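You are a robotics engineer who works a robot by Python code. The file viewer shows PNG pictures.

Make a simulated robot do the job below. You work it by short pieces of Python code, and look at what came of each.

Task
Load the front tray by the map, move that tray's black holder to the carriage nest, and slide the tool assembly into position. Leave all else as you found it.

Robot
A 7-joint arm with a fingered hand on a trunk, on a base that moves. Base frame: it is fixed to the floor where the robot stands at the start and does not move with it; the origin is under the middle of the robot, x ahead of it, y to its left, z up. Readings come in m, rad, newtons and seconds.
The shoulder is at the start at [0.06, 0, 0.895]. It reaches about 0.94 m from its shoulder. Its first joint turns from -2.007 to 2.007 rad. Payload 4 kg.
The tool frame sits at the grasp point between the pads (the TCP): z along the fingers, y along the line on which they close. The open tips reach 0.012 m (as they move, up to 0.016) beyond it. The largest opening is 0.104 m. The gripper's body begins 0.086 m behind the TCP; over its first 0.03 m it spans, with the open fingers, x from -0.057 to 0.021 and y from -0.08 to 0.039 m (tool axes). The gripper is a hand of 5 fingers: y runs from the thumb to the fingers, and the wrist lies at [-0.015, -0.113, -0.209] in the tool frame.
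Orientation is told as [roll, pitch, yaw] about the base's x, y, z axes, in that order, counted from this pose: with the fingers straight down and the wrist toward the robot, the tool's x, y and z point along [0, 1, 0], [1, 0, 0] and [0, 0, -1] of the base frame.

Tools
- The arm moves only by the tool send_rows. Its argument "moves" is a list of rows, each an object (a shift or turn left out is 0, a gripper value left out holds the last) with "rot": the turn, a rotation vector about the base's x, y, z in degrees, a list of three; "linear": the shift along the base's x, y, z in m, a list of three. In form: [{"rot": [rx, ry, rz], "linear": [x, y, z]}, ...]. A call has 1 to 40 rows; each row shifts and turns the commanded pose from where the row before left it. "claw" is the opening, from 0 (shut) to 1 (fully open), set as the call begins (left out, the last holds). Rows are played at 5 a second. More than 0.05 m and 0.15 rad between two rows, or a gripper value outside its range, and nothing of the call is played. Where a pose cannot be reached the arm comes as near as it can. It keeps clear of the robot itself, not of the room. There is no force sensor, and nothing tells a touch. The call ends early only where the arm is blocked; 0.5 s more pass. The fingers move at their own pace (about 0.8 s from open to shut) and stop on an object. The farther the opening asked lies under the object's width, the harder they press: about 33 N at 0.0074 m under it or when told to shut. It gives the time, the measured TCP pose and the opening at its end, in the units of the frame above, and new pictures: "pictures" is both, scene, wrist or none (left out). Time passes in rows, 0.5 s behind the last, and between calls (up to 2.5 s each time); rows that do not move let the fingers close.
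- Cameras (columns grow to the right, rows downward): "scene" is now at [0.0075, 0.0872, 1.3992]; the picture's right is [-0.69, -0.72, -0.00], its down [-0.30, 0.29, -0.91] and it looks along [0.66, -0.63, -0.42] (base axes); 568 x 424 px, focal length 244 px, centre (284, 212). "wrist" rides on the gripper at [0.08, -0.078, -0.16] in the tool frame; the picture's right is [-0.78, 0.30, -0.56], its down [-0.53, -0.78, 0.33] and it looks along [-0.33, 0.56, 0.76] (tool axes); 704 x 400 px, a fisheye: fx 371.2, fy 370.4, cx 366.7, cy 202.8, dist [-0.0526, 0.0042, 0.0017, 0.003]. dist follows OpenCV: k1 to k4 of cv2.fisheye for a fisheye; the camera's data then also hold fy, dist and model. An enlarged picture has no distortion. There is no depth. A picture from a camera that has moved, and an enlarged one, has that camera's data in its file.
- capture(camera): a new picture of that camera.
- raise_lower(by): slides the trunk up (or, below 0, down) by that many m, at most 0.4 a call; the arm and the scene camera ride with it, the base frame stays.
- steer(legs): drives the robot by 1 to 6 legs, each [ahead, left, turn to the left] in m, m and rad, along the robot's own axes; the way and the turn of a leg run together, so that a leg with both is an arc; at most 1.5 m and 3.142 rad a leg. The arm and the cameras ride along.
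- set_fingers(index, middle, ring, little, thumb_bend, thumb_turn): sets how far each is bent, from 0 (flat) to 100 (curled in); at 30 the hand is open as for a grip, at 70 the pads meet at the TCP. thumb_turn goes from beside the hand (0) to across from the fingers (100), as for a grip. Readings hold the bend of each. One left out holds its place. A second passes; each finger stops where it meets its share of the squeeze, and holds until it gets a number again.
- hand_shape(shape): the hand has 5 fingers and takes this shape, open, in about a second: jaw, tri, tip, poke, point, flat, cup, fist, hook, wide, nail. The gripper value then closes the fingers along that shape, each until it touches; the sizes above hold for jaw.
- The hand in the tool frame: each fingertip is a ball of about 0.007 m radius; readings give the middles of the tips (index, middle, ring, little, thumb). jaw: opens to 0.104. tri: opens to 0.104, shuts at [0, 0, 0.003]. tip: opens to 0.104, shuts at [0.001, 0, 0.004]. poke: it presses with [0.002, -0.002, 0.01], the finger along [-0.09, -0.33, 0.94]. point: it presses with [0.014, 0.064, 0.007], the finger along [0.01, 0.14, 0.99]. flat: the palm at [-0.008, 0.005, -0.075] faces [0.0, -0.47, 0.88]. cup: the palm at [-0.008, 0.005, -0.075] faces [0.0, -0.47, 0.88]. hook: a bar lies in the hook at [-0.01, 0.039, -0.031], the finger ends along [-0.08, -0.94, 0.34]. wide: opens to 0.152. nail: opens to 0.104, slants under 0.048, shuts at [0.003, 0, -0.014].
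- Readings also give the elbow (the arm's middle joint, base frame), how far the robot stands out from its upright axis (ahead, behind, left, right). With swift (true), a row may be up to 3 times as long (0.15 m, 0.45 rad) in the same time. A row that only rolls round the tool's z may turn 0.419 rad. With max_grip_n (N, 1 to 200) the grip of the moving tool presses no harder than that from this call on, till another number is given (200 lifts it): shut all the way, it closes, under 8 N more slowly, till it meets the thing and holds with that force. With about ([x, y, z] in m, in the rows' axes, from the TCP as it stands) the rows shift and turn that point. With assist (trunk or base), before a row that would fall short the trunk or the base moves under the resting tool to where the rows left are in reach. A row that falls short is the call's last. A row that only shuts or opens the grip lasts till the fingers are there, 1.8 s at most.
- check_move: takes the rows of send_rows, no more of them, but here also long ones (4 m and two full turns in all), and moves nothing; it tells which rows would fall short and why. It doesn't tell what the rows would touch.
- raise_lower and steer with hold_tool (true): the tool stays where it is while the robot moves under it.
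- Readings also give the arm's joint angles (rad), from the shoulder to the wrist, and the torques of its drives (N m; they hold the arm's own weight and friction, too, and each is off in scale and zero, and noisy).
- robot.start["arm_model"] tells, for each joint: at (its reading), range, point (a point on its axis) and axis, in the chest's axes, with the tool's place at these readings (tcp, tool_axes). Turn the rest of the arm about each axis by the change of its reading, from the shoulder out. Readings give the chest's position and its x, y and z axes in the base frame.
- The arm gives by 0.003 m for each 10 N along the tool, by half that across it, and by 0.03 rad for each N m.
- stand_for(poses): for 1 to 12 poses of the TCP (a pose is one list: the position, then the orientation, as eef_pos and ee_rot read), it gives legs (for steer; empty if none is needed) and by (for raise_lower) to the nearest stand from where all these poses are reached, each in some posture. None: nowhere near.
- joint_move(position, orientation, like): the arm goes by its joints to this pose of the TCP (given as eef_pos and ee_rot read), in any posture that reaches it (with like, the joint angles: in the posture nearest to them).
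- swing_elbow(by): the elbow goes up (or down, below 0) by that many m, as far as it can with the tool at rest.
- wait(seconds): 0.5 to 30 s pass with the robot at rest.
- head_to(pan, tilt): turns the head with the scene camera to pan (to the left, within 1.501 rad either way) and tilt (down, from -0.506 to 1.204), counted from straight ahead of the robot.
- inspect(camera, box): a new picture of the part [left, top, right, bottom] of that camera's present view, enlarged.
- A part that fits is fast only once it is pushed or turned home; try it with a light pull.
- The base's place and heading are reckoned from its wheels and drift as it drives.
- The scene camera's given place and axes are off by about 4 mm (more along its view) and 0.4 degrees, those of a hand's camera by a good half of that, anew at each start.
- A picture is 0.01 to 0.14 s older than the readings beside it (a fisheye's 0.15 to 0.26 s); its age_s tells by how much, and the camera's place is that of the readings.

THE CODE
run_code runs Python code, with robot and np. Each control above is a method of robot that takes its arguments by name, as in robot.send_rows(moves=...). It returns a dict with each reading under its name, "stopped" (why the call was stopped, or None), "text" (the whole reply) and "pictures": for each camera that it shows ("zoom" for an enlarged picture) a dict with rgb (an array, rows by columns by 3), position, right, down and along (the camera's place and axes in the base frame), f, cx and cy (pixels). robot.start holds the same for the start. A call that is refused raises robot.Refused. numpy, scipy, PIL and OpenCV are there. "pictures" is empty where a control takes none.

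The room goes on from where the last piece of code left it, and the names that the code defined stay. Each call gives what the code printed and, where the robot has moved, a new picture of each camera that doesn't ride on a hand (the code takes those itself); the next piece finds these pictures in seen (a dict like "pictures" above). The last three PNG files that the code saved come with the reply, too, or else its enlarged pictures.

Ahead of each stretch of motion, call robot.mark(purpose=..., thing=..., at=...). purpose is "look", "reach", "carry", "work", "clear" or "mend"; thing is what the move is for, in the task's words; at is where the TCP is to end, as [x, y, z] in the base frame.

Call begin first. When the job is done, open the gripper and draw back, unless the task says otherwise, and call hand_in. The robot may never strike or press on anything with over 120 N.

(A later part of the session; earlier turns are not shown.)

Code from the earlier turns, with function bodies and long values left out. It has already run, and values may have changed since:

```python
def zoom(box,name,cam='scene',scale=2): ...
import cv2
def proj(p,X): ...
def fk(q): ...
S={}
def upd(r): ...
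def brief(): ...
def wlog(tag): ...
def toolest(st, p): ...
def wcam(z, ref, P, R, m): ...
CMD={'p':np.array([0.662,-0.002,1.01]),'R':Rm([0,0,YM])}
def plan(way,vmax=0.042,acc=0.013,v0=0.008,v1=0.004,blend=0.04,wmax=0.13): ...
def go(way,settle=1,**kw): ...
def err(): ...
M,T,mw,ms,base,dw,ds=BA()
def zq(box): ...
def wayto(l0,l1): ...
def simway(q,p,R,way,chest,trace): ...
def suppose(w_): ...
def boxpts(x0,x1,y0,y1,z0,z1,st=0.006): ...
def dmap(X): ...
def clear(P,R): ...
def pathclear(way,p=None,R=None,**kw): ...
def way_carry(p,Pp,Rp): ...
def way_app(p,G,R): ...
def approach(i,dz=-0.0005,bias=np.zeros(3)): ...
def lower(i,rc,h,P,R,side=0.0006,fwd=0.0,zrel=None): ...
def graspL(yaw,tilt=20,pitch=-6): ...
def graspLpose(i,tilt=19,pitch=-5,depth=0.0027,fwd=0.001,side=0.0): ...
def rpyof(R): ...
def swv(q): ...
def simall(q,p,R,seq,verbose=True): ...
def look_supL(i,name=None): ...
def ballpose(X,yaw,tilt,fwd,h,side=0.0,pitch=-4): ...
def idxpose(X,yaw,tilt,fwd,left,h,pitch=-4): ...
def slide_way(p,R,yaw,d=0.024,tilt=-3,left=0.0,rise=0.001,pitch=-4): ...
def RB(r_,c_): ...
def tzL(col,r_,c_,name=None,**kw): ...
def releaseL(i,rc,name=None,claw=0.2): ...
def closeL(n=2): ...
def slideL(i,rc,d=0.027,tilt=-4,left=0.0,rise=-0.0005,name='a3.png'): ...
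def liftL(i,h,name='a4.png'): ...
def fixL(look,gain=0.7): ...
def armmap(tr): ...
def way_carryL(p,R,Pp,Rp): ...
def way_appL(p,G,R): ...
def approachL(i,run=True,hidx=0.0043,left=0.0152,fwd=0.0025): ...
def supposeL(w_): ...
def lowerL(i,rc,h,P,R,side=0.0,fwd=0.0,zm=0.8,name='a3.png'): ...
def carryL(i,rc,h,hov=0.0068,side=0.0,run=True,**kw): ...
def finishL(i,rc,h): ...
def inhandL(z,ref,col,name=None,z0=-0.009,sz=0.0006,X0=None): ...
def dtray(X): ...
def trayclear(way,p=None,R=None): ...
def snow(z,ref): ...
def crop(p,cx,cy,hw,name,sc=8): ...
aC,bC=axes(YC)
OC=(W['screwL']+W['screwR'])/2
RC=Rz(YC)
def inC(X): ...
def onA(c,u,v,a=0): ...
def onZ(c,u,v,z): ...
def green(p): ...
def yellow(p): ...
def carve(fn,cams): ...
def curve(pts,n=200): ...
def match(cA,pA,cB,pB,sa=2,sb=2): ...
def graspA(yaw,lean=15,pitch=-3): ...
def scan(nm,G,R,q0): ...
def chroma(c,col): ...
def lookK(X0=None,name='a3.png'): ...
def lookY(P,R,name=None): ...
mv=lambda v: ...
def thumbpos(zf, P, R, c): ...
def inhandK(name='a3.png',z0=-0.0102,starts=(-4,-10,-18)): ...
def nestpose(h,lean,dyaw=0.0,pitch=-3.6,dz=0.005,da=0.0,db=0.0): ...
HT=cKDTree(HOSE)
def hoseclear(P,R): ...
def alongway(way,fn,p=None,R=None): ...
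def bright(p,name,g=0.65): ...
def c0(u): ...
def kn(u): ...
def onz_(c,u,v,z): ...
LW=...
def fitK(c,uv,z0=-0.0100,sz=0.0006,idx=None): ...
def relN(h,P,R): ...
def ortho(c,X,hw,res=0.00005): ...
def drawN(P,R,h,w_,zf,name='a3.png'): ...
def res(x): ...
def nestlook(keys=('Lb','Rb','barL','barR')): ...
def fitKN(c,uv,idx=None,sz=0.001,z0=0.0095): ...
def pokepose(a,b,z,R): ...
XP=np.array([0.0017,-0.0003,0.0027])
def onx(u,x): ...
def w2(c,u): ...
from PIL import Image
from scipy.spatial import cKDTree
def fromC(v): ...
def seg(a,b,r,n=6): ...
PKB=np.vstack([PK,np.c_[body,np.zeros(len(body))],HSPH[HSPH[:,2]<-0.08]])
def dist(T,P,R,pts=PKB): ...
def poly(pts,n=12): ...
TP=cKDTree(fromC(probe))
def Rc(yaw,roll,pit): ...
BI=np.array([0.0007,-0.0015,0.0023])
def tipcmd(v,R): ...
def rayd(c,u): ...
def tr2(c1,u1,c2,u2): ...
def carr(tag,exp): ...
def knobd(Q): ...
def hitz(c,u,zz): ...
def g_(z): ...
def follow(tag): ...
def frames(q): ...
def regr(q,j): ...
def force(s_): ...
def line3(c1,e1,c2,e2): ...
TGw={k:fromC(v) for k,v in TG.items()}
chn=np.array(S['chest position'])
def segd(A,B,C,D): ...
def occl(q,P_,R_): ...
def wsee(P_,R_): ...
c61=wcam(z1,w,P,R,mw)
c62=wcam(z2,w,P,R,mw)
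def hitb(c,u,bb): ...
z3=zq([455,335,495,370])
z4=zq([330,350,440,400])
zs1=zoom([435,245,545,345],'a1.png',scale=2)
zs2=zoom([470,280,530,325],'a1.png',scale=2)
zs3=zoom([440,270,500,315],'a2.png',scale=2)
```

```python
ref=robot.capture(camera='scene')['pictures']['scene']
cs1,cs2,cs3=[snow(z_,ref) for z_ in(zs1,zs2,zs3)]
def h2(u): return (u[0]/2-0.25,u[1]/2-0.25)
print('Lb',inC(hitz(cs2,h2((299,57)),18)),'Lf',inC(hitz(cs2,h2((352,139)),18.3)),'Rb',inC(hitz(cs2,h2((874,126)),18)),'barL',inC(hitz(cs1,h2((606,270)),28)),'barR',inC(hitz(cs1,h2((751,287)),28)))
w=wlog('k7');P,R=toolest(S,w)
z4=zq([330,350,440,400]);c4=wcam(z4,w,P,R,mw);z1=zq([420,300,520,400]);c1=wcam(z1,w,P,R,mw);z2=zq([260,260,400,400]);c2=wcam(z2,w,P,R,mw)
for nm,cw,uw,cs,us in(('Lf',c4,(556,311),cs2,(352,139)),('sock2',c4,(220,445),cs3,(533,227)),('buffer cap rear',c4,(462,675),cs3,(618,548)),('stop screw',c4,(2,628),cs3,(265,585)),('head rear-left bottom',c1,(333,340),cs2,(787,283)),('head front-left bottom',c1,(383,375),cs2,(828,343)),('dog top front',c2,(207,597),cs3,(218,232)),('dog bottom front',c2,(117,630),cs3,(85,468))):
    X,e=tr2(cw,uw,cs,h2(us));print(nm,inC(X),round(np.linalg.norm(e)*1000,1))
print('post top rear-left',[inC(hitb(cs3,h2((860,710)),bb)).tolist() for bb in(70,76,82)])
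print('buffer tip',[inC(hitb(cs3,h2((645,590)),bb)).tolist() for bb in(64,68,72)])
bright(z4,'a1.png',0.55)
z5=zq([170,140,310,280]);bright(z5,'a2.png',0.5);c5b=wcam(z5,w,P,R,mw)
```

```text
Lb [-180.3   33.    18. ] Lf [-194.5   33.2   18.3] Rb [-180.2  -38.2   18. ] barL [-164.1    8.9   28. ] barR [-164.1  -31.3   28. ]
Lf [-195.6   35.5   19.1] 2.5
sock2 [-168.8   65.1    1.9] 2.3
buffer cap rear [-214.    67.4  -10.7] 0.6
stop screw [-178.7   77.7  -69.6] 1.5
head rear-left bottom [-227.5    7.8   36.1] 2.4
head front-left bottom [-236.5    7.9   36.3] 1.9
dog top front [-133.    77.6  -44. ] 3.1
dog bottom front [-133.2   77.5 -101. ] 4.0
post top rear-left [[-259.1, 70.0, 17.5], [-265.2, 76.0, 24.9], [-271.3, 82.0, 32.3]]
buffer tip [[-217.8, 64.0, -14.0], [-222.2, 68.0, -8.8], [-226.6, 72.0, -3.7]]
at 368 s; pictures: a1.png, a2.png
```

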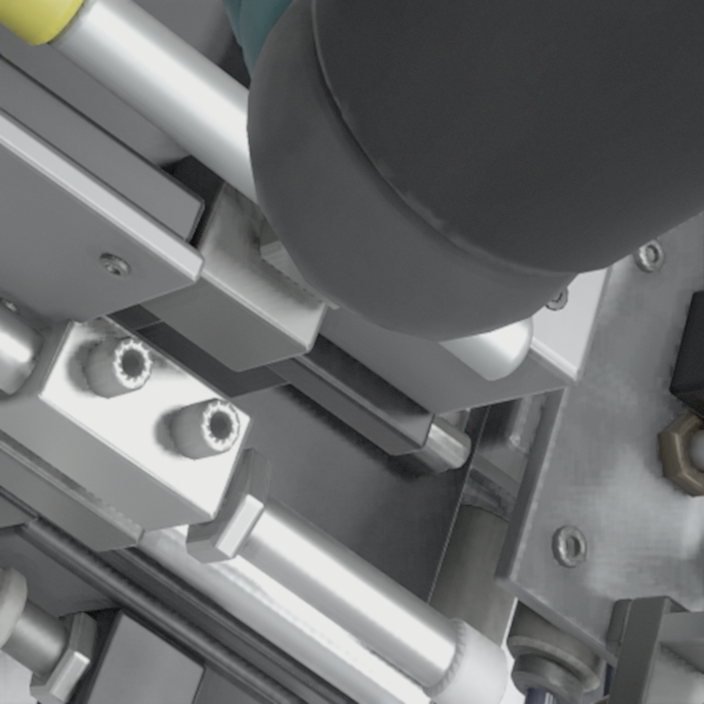

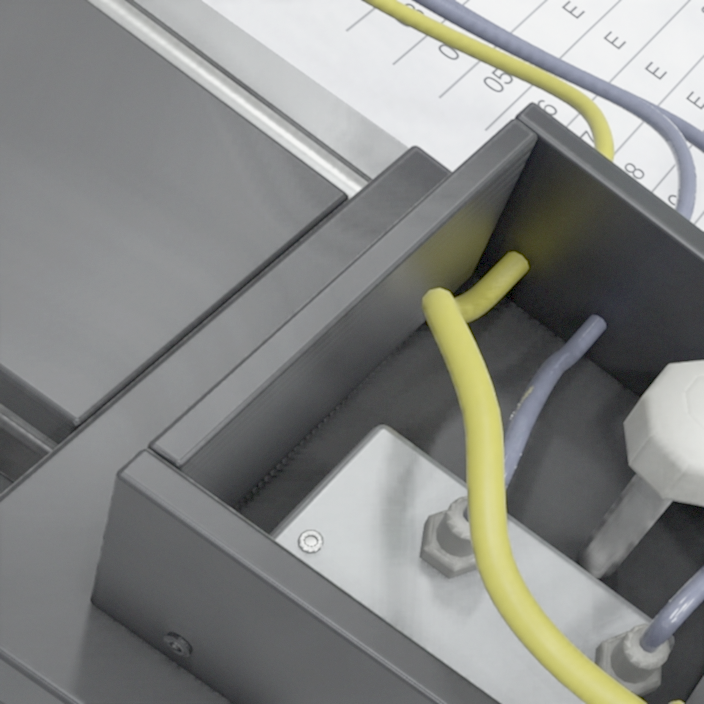

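```python
sC=202.6
cab2=poly([(83,46,33),(112,46,35),(140,40,40),(158,29,45),(171,24,37),(179,9,34),(182,-8,22)])
kn=np.array([[137.7+r_*np.cos(t),-5.1+r_*np.sin(t),35 if r_<9 else 32] for r_ in(0,6,12) for t in np.linspace(0,6.28,12)])
wl=np.vstack([poly([(40,-46,21),(199.5,-46,21),(199.5,52,21),(40,52,21)],80)])
TD=cKDTree(fromC(np.vstack([cab2,kn,wl])))
for o in((-78,-6,-10),(-78,-10,-6),(-80,-10,-3),(-78,-12,-8)):
  for b_,z_ in((4,13),(10,13),(16,13)):
    Rw=Rc(*o);P_=fromC([206.8,b_,z_])-Rw@XP;d=TD.query(P_+PKB[:,:3]@Rw.T);dd=d[0]-PKB[:,3];j=10+dd[10:].argmin()
    print(o,b_,z_,'car',round(dd[j]*1000,1),(PKB[j]*1000).round(),inC(TD.data[d[1][j]]),'finger',round(dd[:10].min()*1000,1),'hose',round(min(dist(HT,P_-aC*s_/1000,Rw) for s_ in range(190,256,5))*1000-4.5,1),'probe',round(dist(TP,P_-aC*0.255,Rw)*1000))
```

```text
(-78, -6, -10) 4 13 car 13.6 [  8. -25. -35.  13.] [199.5  33.4  21. ] finger -1.0 hose 19.2 probe 99
(-78, -6, -10) 10 13 car 13.6 [  8. -25. -35.  13.] [199.5  39.6  21. ] finger -1.0 hose 25.2 probe 99
(-78, -6, -10) 16 13 car 11.0 [-31.  -6. -53.   9.] [158.  29.  45.] finger -1.0 hose 31.1 probe 99
(-78, -10, -6) 4 13 car 12.1 [  8. -25. -35.  13.] [199.5  35.9  21. ] finger -0.3 hose 24.5 probe 104
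(-78, -10, -6) 10 13 car 12.1 [  8. -25. -35.  13.] [199.5  42.1  21. ] finger -0.3 hose 30.4 probe 104
(-78, -10, -6) 16 13 car 12.1 [  8. -25. -35.  13.] [199.5  47.   21. ] finger -0.3 hose 36.4 probe 104
(-80, -10, -3) 4 13 car 12.9 [  8. -25. -35.  13.] [199.5  35.9  21. ] finger -0.1 hose 26.4 probe 110
(-80, -10, -3) 10 13 car 12.9 [  8. -25. -35.  13.] [199.5  42.1  21. ] finger -0.2 hose 32.2 probe 110
(-80, -10, -3) 16 13 car 12.9 [  8. -25. -35.  13.] [199.5  47.   21. ] finger -0.2 hose 38.1 probe 110
(-78, -12, -8) 4 13 car 10.7 [  8. -25. -35.  13.] [199.5  37.1  21. ] finger -0.6 hose 26.6 probe 102
(-78, -12, -8) 10 13 car 10.7 [  8. -25. -35.  13.] [199.5  43.3  21. ] finger -0.6 hose 32.5 probe 101
(-78, -12, -8) 16 13 car 10.6 [-31.  -6. -53.   9.] [158.  29.  45.] finger -0.6 hose 38.5 probe 101
at 368 s; pictures: none, as the robot has not moved
```

```python
RW=Rc(-78,-8,-7)
wa=[(tipcmd([11,6,62],RW),RW,0.025),(tipcmd([12,5,12.5],RW),RW)]
wb=[(tipcmd([-42,5,12.5],RW),RW)]
o=alongway(wa,lambda p,R:np.r_[inC(p+BI+R@XP),1000*dist(TD,p+BI+aC*sC/1000,R),1000*dist(HT,p+BI,R)-4.5,1000*clear(p+BI,R)]);print(o.round(1))
tr=[];simway(np.array(S['joint angles']),CMD['p'],CMD['R'],wa+wb,chn,tr);am_=armmap(tr);print(np.array(tr)[[0,-4,-1]].round(2),am_)
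assert o[:,3:].min()>4 and am_>0.02
robot.mark(purpose='reach',thing='tool assembly',at=wa[-1][0].round(4).tolist())
go(wa,settle=0,v0=0.008,acc=0.01,v1=0.003,vmax=0.032)
F=force(S)[0];print(F,(err()[0]@RC*1000).round(1),S['elbow'])
def spos():
    ref=robot.capture(camera='scene')['pictures']['scene'];z_=zoom([445,255,555,345],'a1.png',scale=2);return snow(z_,ref)
if np.linalg.norm(F)<4:
    robot.mark(purpose='work',thing='tool assembly',at=wb[-1][0].round(4).tolist())
    go(wb,settle=0,v0=0.003,acc=0.002,v1=0.0012,vmax=0.006)
    print(force(S)[0],(err()[0]@RC*1000).round(1),S['fingertips'][0],S['bend'])
brief();cs=spos();w=wlog('k8');bright(w,'a2.png')
```

```text
[[-93.3  37.9  83.6  41.3  88.6 130.7]
 [-75.6  32.5  80.   35.   76.2 131.3]
 [-47.1  23.8  74.   22.1  60.6 135.5]
 [-11.8  13.   66.7  27.3  46.7 146.3]
 [  9.5   6.3  49.2  23.4  32.7 145.7]
 [ 11.7   5.3  28.4   9.   26.9 133.9]
 [ 11.9   5.1  16.1   7.8  25.7 126.9]
 [ 12.    5.   12.5   7.1  25.6 125. ]]
[[-0.26  0.73 -1.24  1.36  0.27  0.81  0.8 ]
 [-0.02  1.02 -1.11  1.    0.35  0.88  0.89]
 [-0.09  0.95 -1.13  1.19  0.33  0.78  0.84]] 0.04824446623580358
[ 0.4  0.2 -0.2] [ 2.  -0.4  1.2] [0.6239, 0.0411, 1.2159]
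[-6.1 -0.7 -0.8] [3.6 0.9 1.2] [0.0026, 0.0015, 0.0036] [71.0, 93.0, 95.0, 96.0, 100.0, 100.0]
t 372.7 pos [0.8624, -0.3434, 1.0259] rot [0.092, -0.16, -1.496] gap 0.0 q [-0.091, 0.942, -1.129, 1.187, 0.332, 0.782, 0.838] elbow [0.602, 0.0753, 1.2503]
at 373 s; pictures: scene, a1.png, a2.png
```

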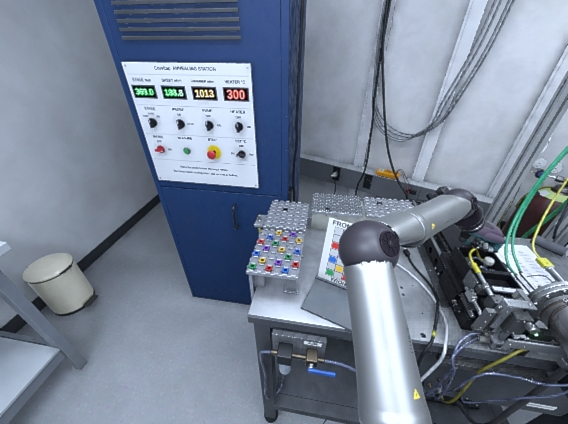

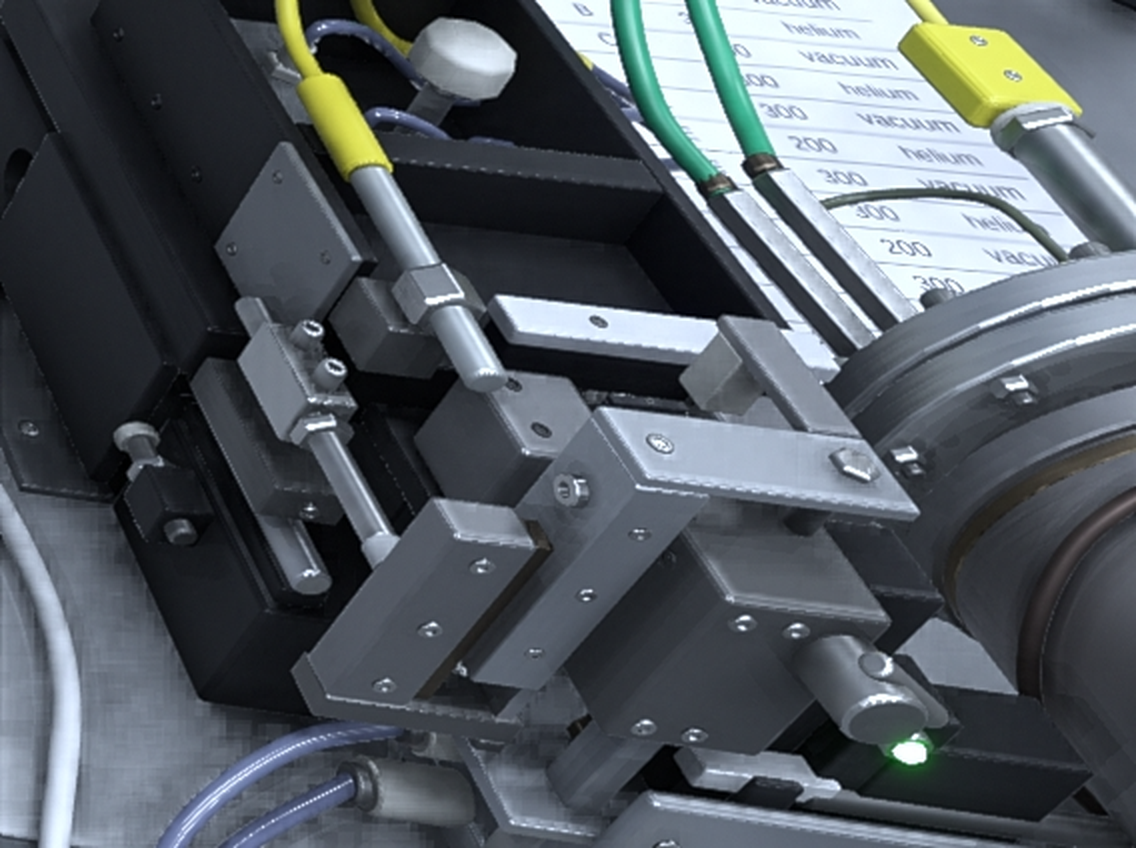

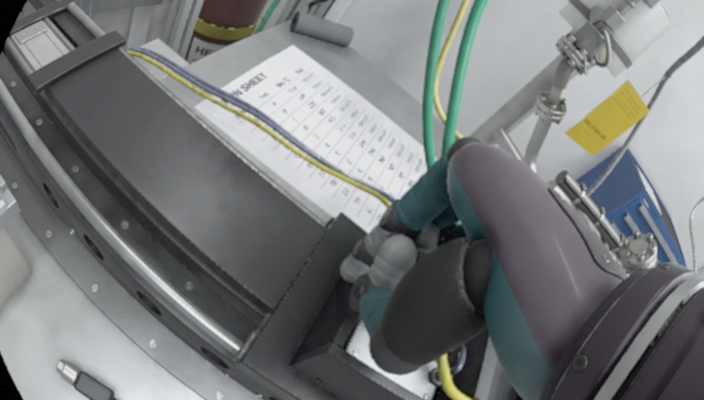

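```python
def smeas(cs,uLf,ubar): return 8.3-inC(hitz(cs,h2(uLf),18.3))[0],38.5-inC(hitz(cs,h2(ubar),28))[0],inC(hitz(cs,h2(uLf),18.3))[1]
print(smeas(cs,(541,430),(598,321)))
csA=cs
zA=zoom([445,285,485,320],'a1.png',scale=2)
```

```text
(np.float64(242.4), np.float64(241.9), np.float64(33.1))
at 373 s; pictures: a1.png
```

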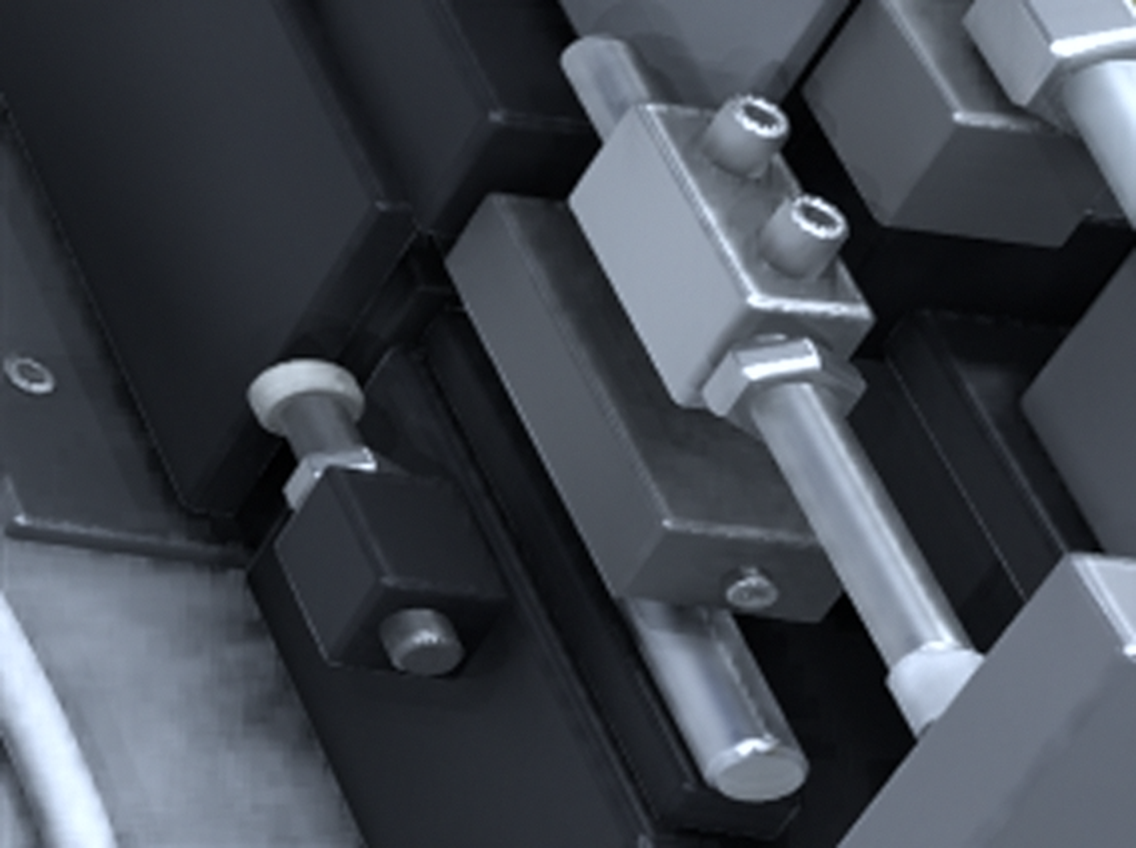

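```python
def smatch():
    cs=spos();out=[]
    for u,zz,a0,h in(((541,430),18.3,8.3,9),((598,321),28,38.5,9),((335,370),2,None,12)):
        u=np.array(h2(u));ui=np.round(u).astype(int);T=g_(csA)[ui[1]-h:ui[1]+h+1,ui[0]-h:ui[0]+h+1];G=g_(cs)[ui[1]-40:ui[1]+41,ui[0]-40:ui[0]+41]
        m=cv2.matchTemplate(cv2.resize(G,None,fx=4,fy=4,interpolation=cv2.INTER_CUBIC),cv2.resize(T,None,fx=4,fy=4,interpolation=cv2.INTER_CUBIC),cv2.TM_CCOEFF_NORMED);i,j=np.unravel_index(m.argmax(),m.shape)
        d=np.array([j,i])/4-(40-h);out.append(np.r_[((hitz(csA,u,zz)-hitz(cs,u+d,zz))@RC*1000)[:2]+[242.2,0],m.max()])
    return np.round(out,2)
go([(tipcmd([-50,5,12.5],RW),RW)],settle=1,v0=0.002,acc=0.001,v1=0.001,vmax=0.002)
print(force(S)[0],(err()[0]@RC*1000).round(1),S['fingertips'][0],S['bend'],S['chest position']);print(smatch())
zB=zoom([445,285,485,320],'a2.png',scale=2);zoom([120,70,200,120],'a3.png',scale=1)
```

```text
[-11.7  -1.9   0.5] [7.5 1.2 2. ] [0.0017, 0.0019, 0.0028] [71.0, 93.0, 95.0, 96.0, 100.0, 100.0] [0.2625, 0.0484, 1.0436]
[[247.35   0.44   0.87]
 [247.27   0.47   0.99]
 [247.48   0.41   0.96]]
at 374 s; pictures: scene, a1.png, a2.png, a3.png
```

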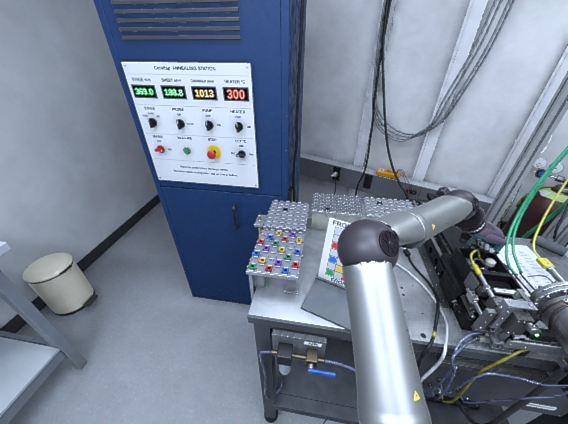

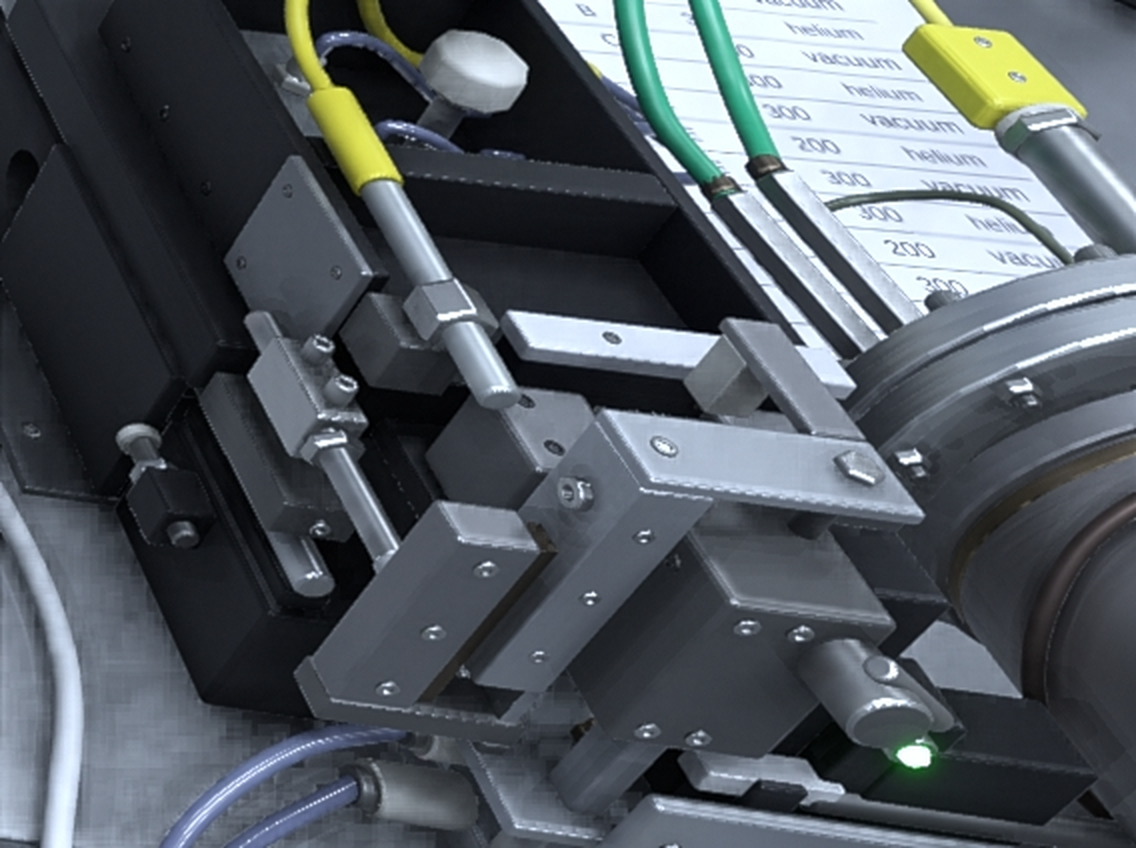

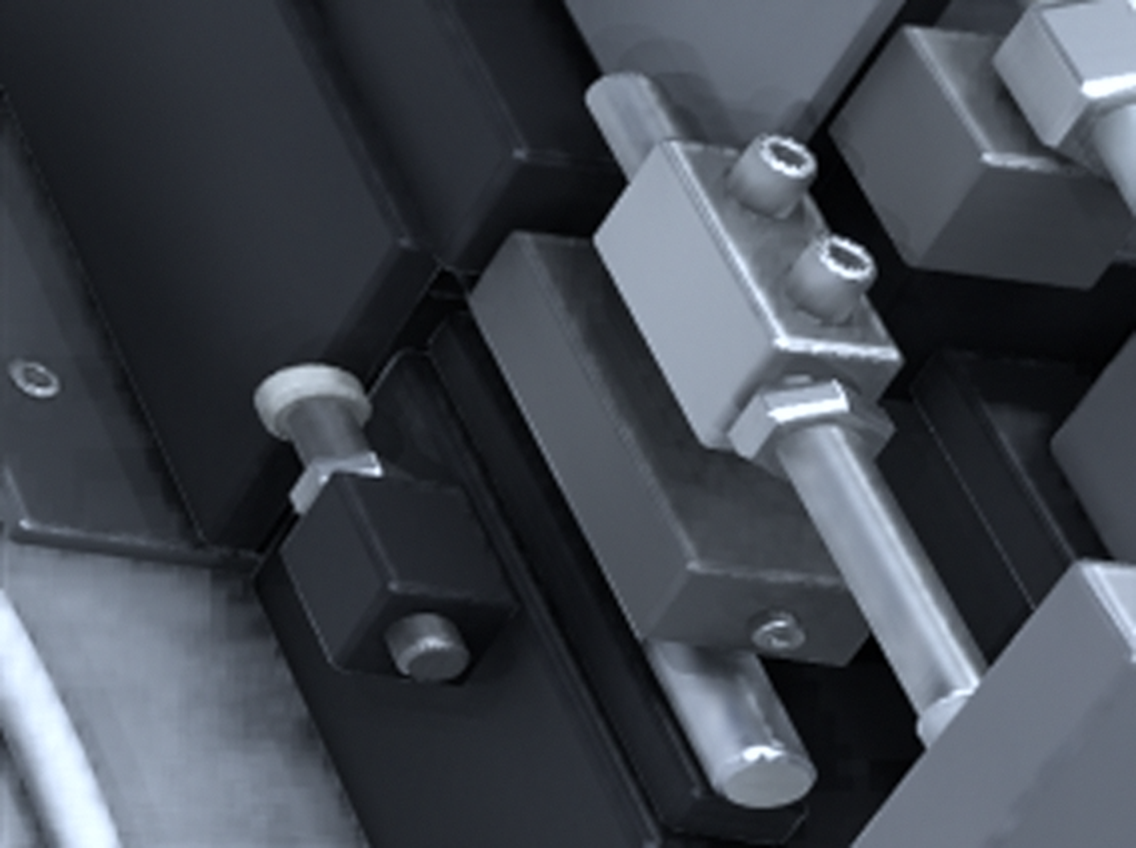

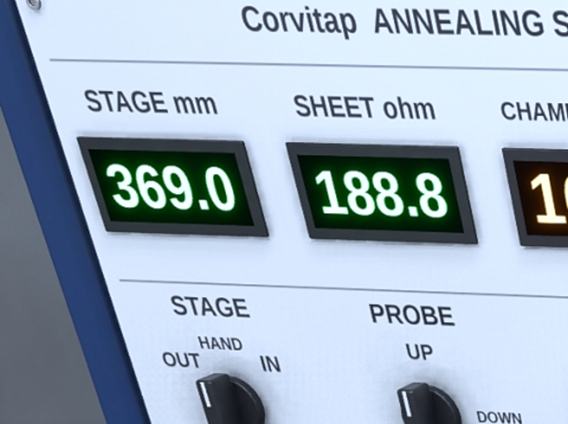

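```python
sC=246.5
TGw['nest']=fromC((15-sC,1.6,12));TGw['knob']=fromC((137.7-sC,-5,34));TGw['dog']=fromC((-176,79,-60));TGw['probe']=fromC((-232,2,36))
probe2=np.vstack([poly([(a_,-45,66),(a_,85,66)],20) for a_ in(-250,-280,-320)]+[poly([(-226,0,66),(-280,0,66)])]);TP2=cKDTree(fromC(probe2))
for tipv,o in(((-290,140,140),(-78,0,-7)),((-280,120,150),(-78,-4,-7)),((-300,110,150),(-78,-4,-10))):
    R_=Rc(*o);wd=[(tipcmd([-34,5,13],RW),RW,0.005),(tipcmd([-36,14,95],RW),RW,0.035),(tipcmd(tipv,R_),R_)]
    tr=[];q,_,_=simway(np.array(S['joint angles']),CMD['p'],CMD['R'],wd,chn,tr)
    oo=alongway(wd,lambda p,R:np.r_[inC(p+BI+R@XP),1000*dist(TD,p+BI+aC*sC/1000,R),1000*dist(HT,p+BI,R)-4.5,1000*dist(TP2,p+BI,R),1000*clear(p+BI,R)])
    print(tipv,o,wd[-1][0].round(3),q.round(2),(fk(q)[2][3]+chn).round(2),'map',round(armmap(tr)*1000),oo[:,3:].min(0).round(),'\n  scene',occl(q,wd[-1][0],R_),'\n  wrist',wsee(wd[-1][0],R_),inC(wcam(w,w,wd[-1][0],R_,mw)['position']))
    print(robot.check_move(moves=plan(wd)[0])['text'][:200])
print(oo.round())
```

```text
(-290, 140, 140) (-78, 0, -7) [ 0.629 -0.181  1.152] [-1.32  0.49 -2.16  1.85  0.07  0.97  0.73] [0.36 0.21 1.35] map 59 [ -3.  28.  64. 104.] 
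  scene {'nest': 18, 'probe': 13, 'screw': -11, 'dog': -12, 'rod': 6, 'knob': -11} 
  wrist {'nest': (319, 163, 'ok'), 'probe': (329, 151, 'ok'), 'screw': (222, 212, 'ok'), 'dog': (219, 207, 'ok'), 'rod': (288, 229, 'ok'), 'knob': (241, 74, 'ok')} [-250.5  233.5  307.9]
every row is in reach
fingertips at the last pose, as now bent (base frame): [[0.632, -0.183, 1.151], [0.615, -0.179, 1.199], [0.598, -0.175, 1.205], [0.585, -0.175, 1.211], [0.631, -0.177, 1.195]]
(-280, 120, 150) (-78, -4, -7) [ 0.636 -0.201  1.162] [-1.23  0.49 -2.09  1.81  0.04  0.93  0.74] [0.37 0.2  1.35] map 59 [ -3.  28.  70. 104.] 
  scene {'nest': 24, 'probe': 24, 'screw': -5, 'dog': -6, 'rod': 12, 'knob': -10} 
  wrist {'nest': (304, 195, 'ok'), 'probe': (313, 184, 'ok'), 'screw': (207, 245, 'ok'), 'dog': (204, 239, 'ok'), 'rod': (274, 263, 'ok'), 'knob': (224, 104, 'ok')} [-239.6  224.7  311.1]
every row is in reach
fingertips at the last pose, as now bent (base frame): [[0.64, -0.205, 1.161], [0.623, -0.196, 1.209], [0.606, -0.192, 1.215], [0.593, -0.192, 1.22], [0.639, -0.196, 1.205]]
(-300, 110, 150) (-78, -4, -10) [ 0.615 -0.209  1.162] [-1.31  0.5  -2.23  1.88  0.09  0.87  0.67] [0.36 0.21 1.35] map 59 [ -3.  28.  65. 104.] 
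  scene {'nest': 6, 'probe': 6, 'screw': -20, 'dog': -21, 'rod': -4, 'knob': -27} 
  wrist {'nest': (287, 195, 'ok'), 'probe': (295, 183, 'ok'), 'screw': (195, 248, 'ok'), 'dog': (191, 242, 'ok'), 'rod': (258, 263, 'ok'), 'knob': (207, 107, 'ok')} [-268.2  214.7  313.1]
every row is in reach
fingertips at the last pose, as now bent (base frame): [[0.619, -0.212, 1.161], [0.599, -0.204, 1.208], [0.582, -0.199, 1.213], [0.569, -0.199, 1.218], [0.615, -0.203, 1.205]]
[[ -42.    5.   13.   -3.   28.  116.  104.]
 [ -34.    6.   27.    6.   32.  127.  114.]
 [ -35.   10.   59.   32.   45.  135.  135.]
 [ -50.   19.   94.   55.   63.  137.  152.]
 [ -86.   32.  105.   53.   90.  116.  148.]
 [-123.   46.  113.   67.  120.  102.  138.]
 [-160.   59.  121.   81.  153.   96.  126.]
 [-197.   73.  128.   97.  180.   74.  126.]
 [-234.   86.  136.  116.  209.   65.  138.]
 [-264.   97.  142.  134.  234.   71.  155.]
 [-284.  104.  147.  149.  253.   76.  169.]
 [-296.  109.  149.  159.  264.   81.  178.]
 [-300.  110.  150.  162.  267.   82.  181.]]
at 374 s; pictures: scene
```

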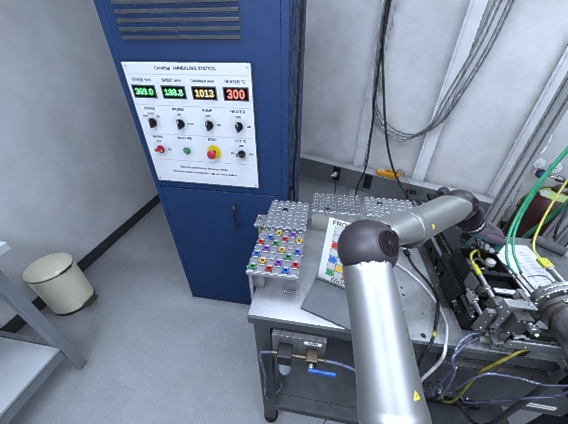

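```python
zoom([235,215,320,290],'a1.png',scale=2);zoom([235,185,430,345],'a2.png',scale=2)
```

```text
at 374 s; pictures: a1.png, a2.png
```

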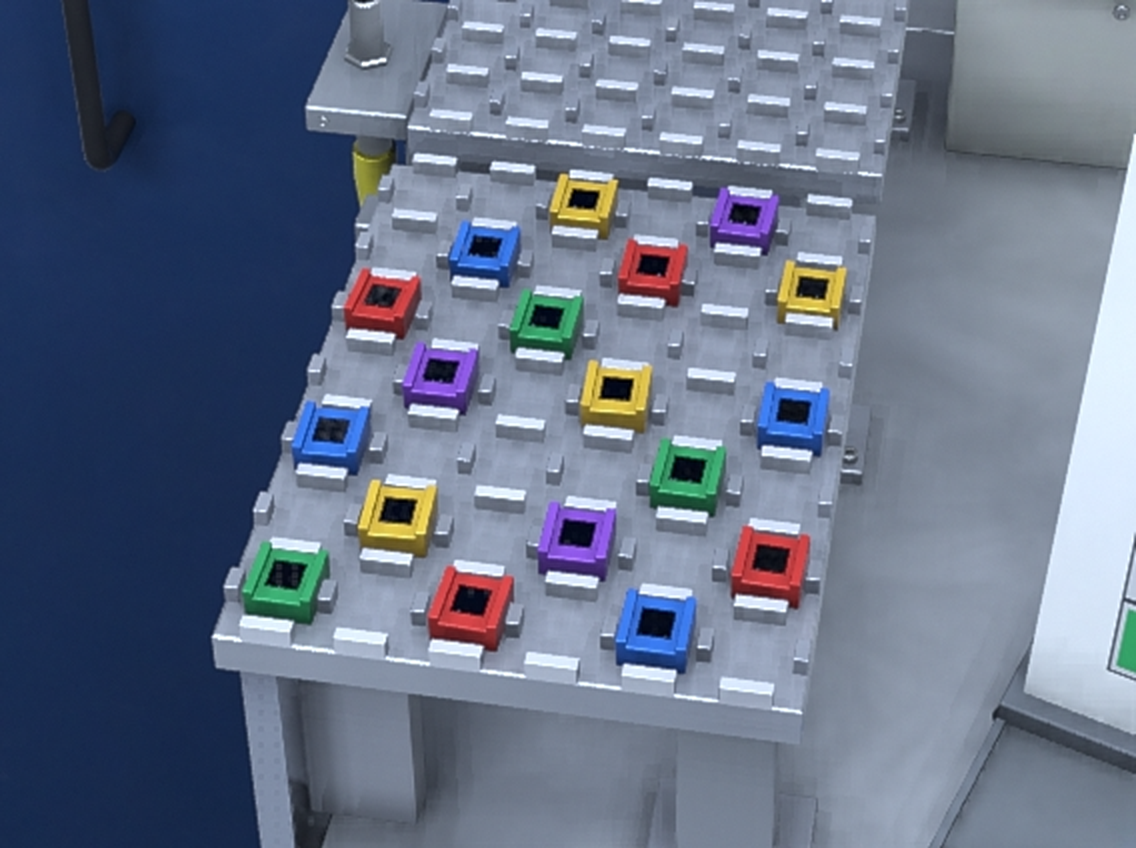

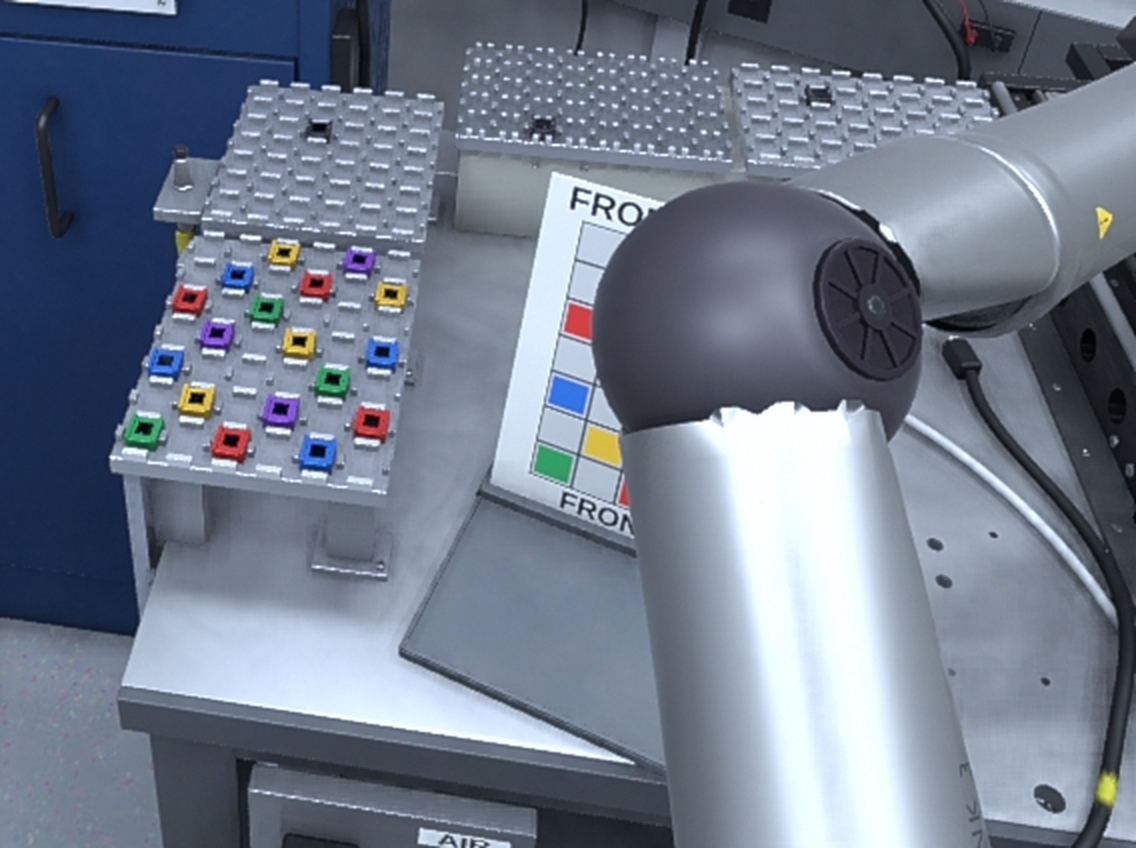

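```python
R_=Rc(-78,-4,-8);wd=[(tipcmd([-33,5,13],RW),RW,0.005),(tipcmd([-36,14,95],RW),RW,0.035),(tipcmd([-275,118,155],R_),R_)]
robot.mark(purpose='clear',thing='tool assembly',at=wd[-1][0].round(4).tolist())
go(wd,settle=0,v0=0.005,acc=0.008,v1=0.005,vmax=0.04)
brief();w=wlog('k9');P,R=toolest(S,w);cc=wcam(w,w,P,R,mw);u=proj(cc,TGw['nest']);print(u)
Image.fromarray(np.clip((w['rgb']/255.)**0.65*255,0,255).astype('uint8')).resize((1408,800),Image.LANCZOS).save('a1.png')
zN=zq([int(u[0])-35,int(u[1])-35,int(u[0])+35,int(u[1])+35]);bright(zN,'a2.png',0.55);cN=wcam(zN,w,P,R,mw)
u=proj(cc,TGw['dog']);zD=zq([int(u[0])-35,int(u[1])-35,int(u[0])+35,int(u[1])+35]);bright(zD,'a3.png',0.5)
```

```text
t 378.3 pos [0.6417, -0.2074, 1.1681] rot [0.119, -0.093, -1.491] gap 0.0 q [-1.189, 0.492, -2.075, 1.789, 0.072, 0.93, 0.71] elbow [0.3804, 0.1988, 1.3511]
[305.392 206.867]
at 378 s; pictures: scene, a1.png, a2.png, a3.png
```

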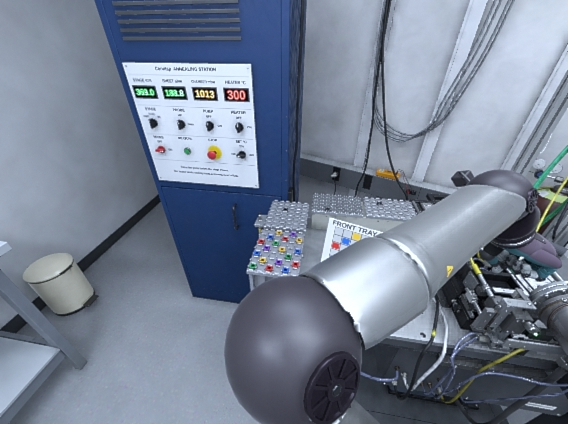

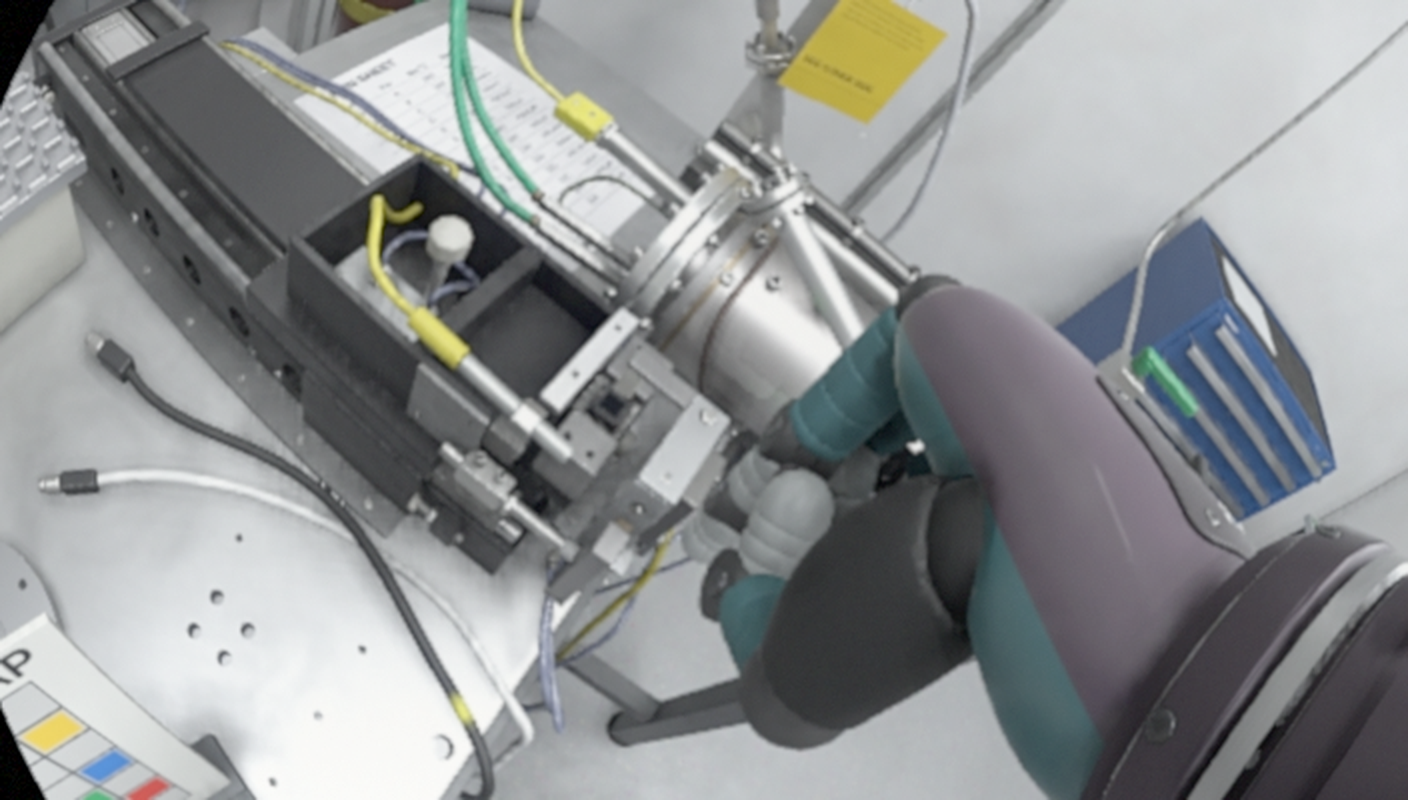

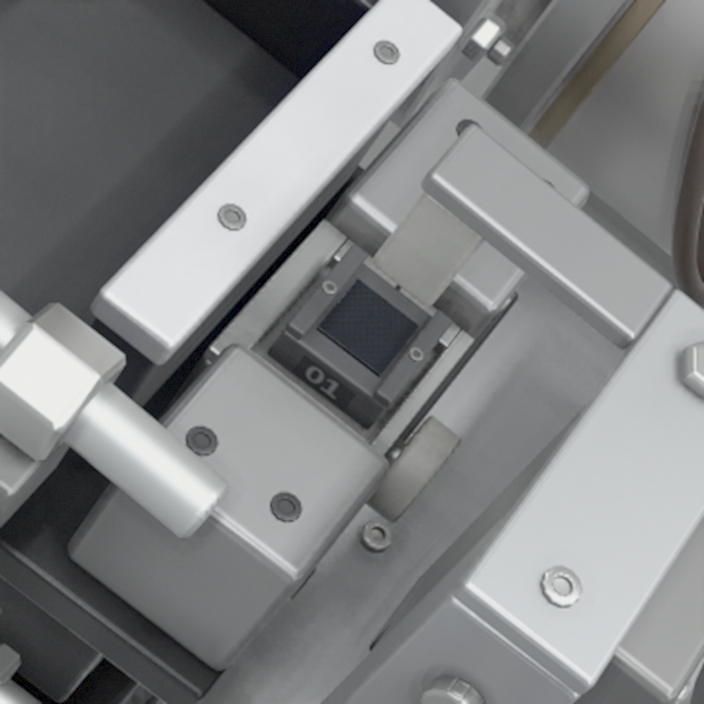

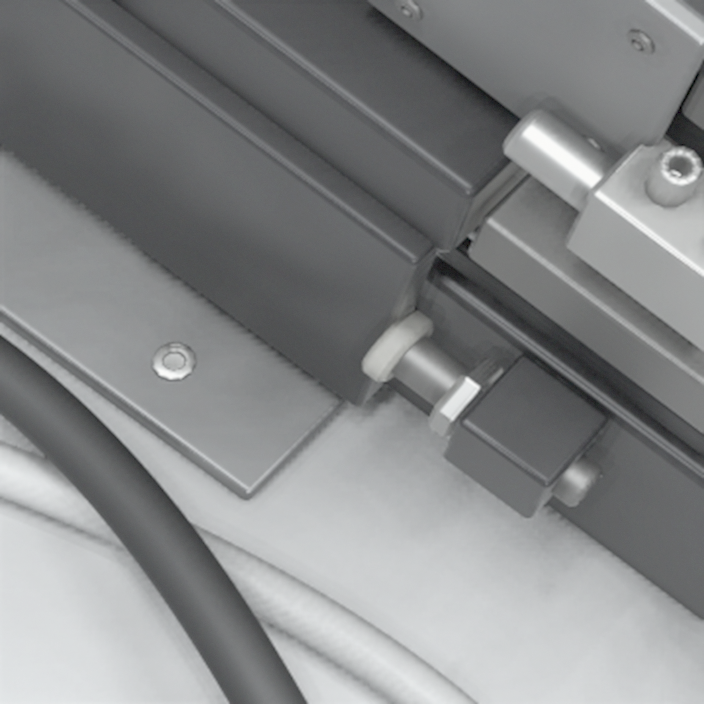

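```python
robot.mark(purpose='clear',thing='tool assembly',at=np.round(CMD['p'],4).tolist())
r=upd(robot.hand_shape(shape='jaw'));brief();print(S['bend'],S['shape'])
print(smatch())
w=wlog('k10');Image.fromarray(np.clip((w['rgb']/255.)**0.65*255,0,255).astype('uint8')).resize((1408,800),Image.LANCZOS).save('a2.png')
zoom([120,60,262,190],'a3.png',scale=1)
```

```text
t 379.2 pos [0.6418, -0.2073, 1.1682] rot [0.119, -0.095, -1.491] gap 0.0954 q [-1.189, 0.492, -2.075, 1.789, 0.072, 0.93, 0.71] elbow [0.3804, 0.1988, 1.3511]
[32.0, 35.0, 37.0, 41.0, 34.0, 98.0] jaw
[[245.77  -0.73   0.88]
 [246.06  -0.92   0.98]
 [245.9   -0.75   0.97]]
at 379 s; pictures: scene, a1.png, a2.png, a3.png
```

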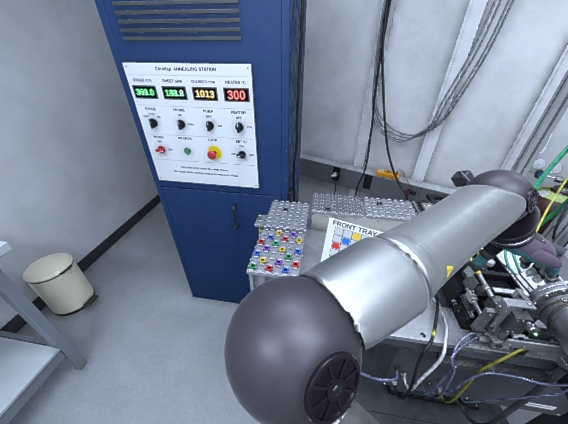

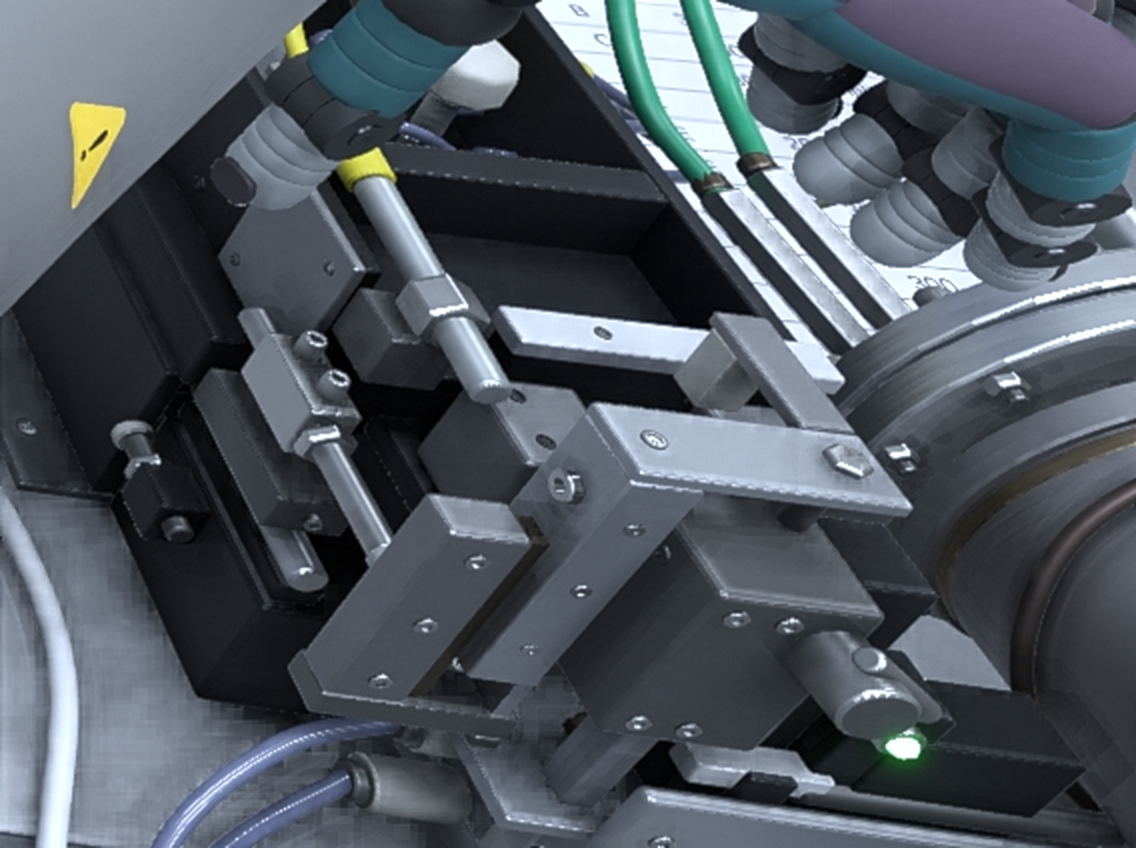

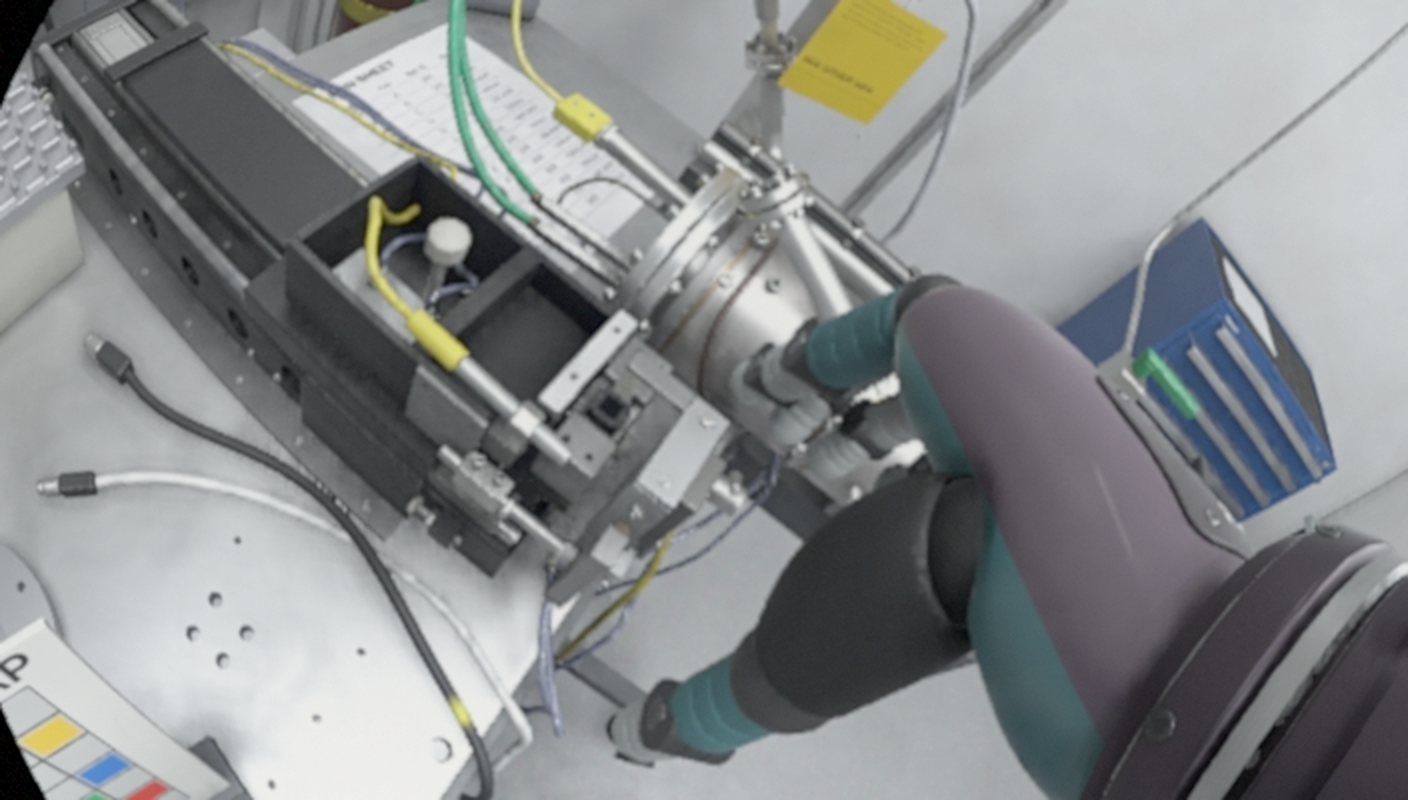

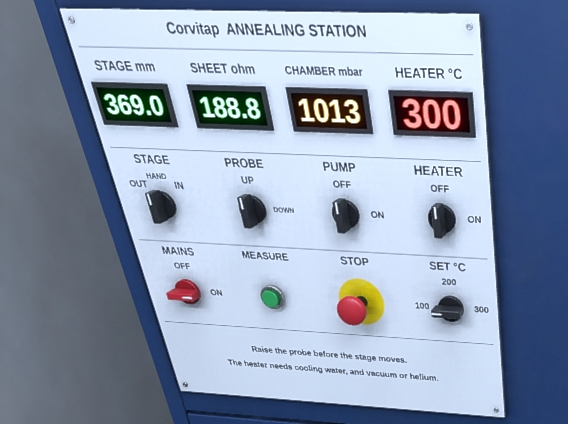

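Request:
hand_in()

```text
Handed in.
```

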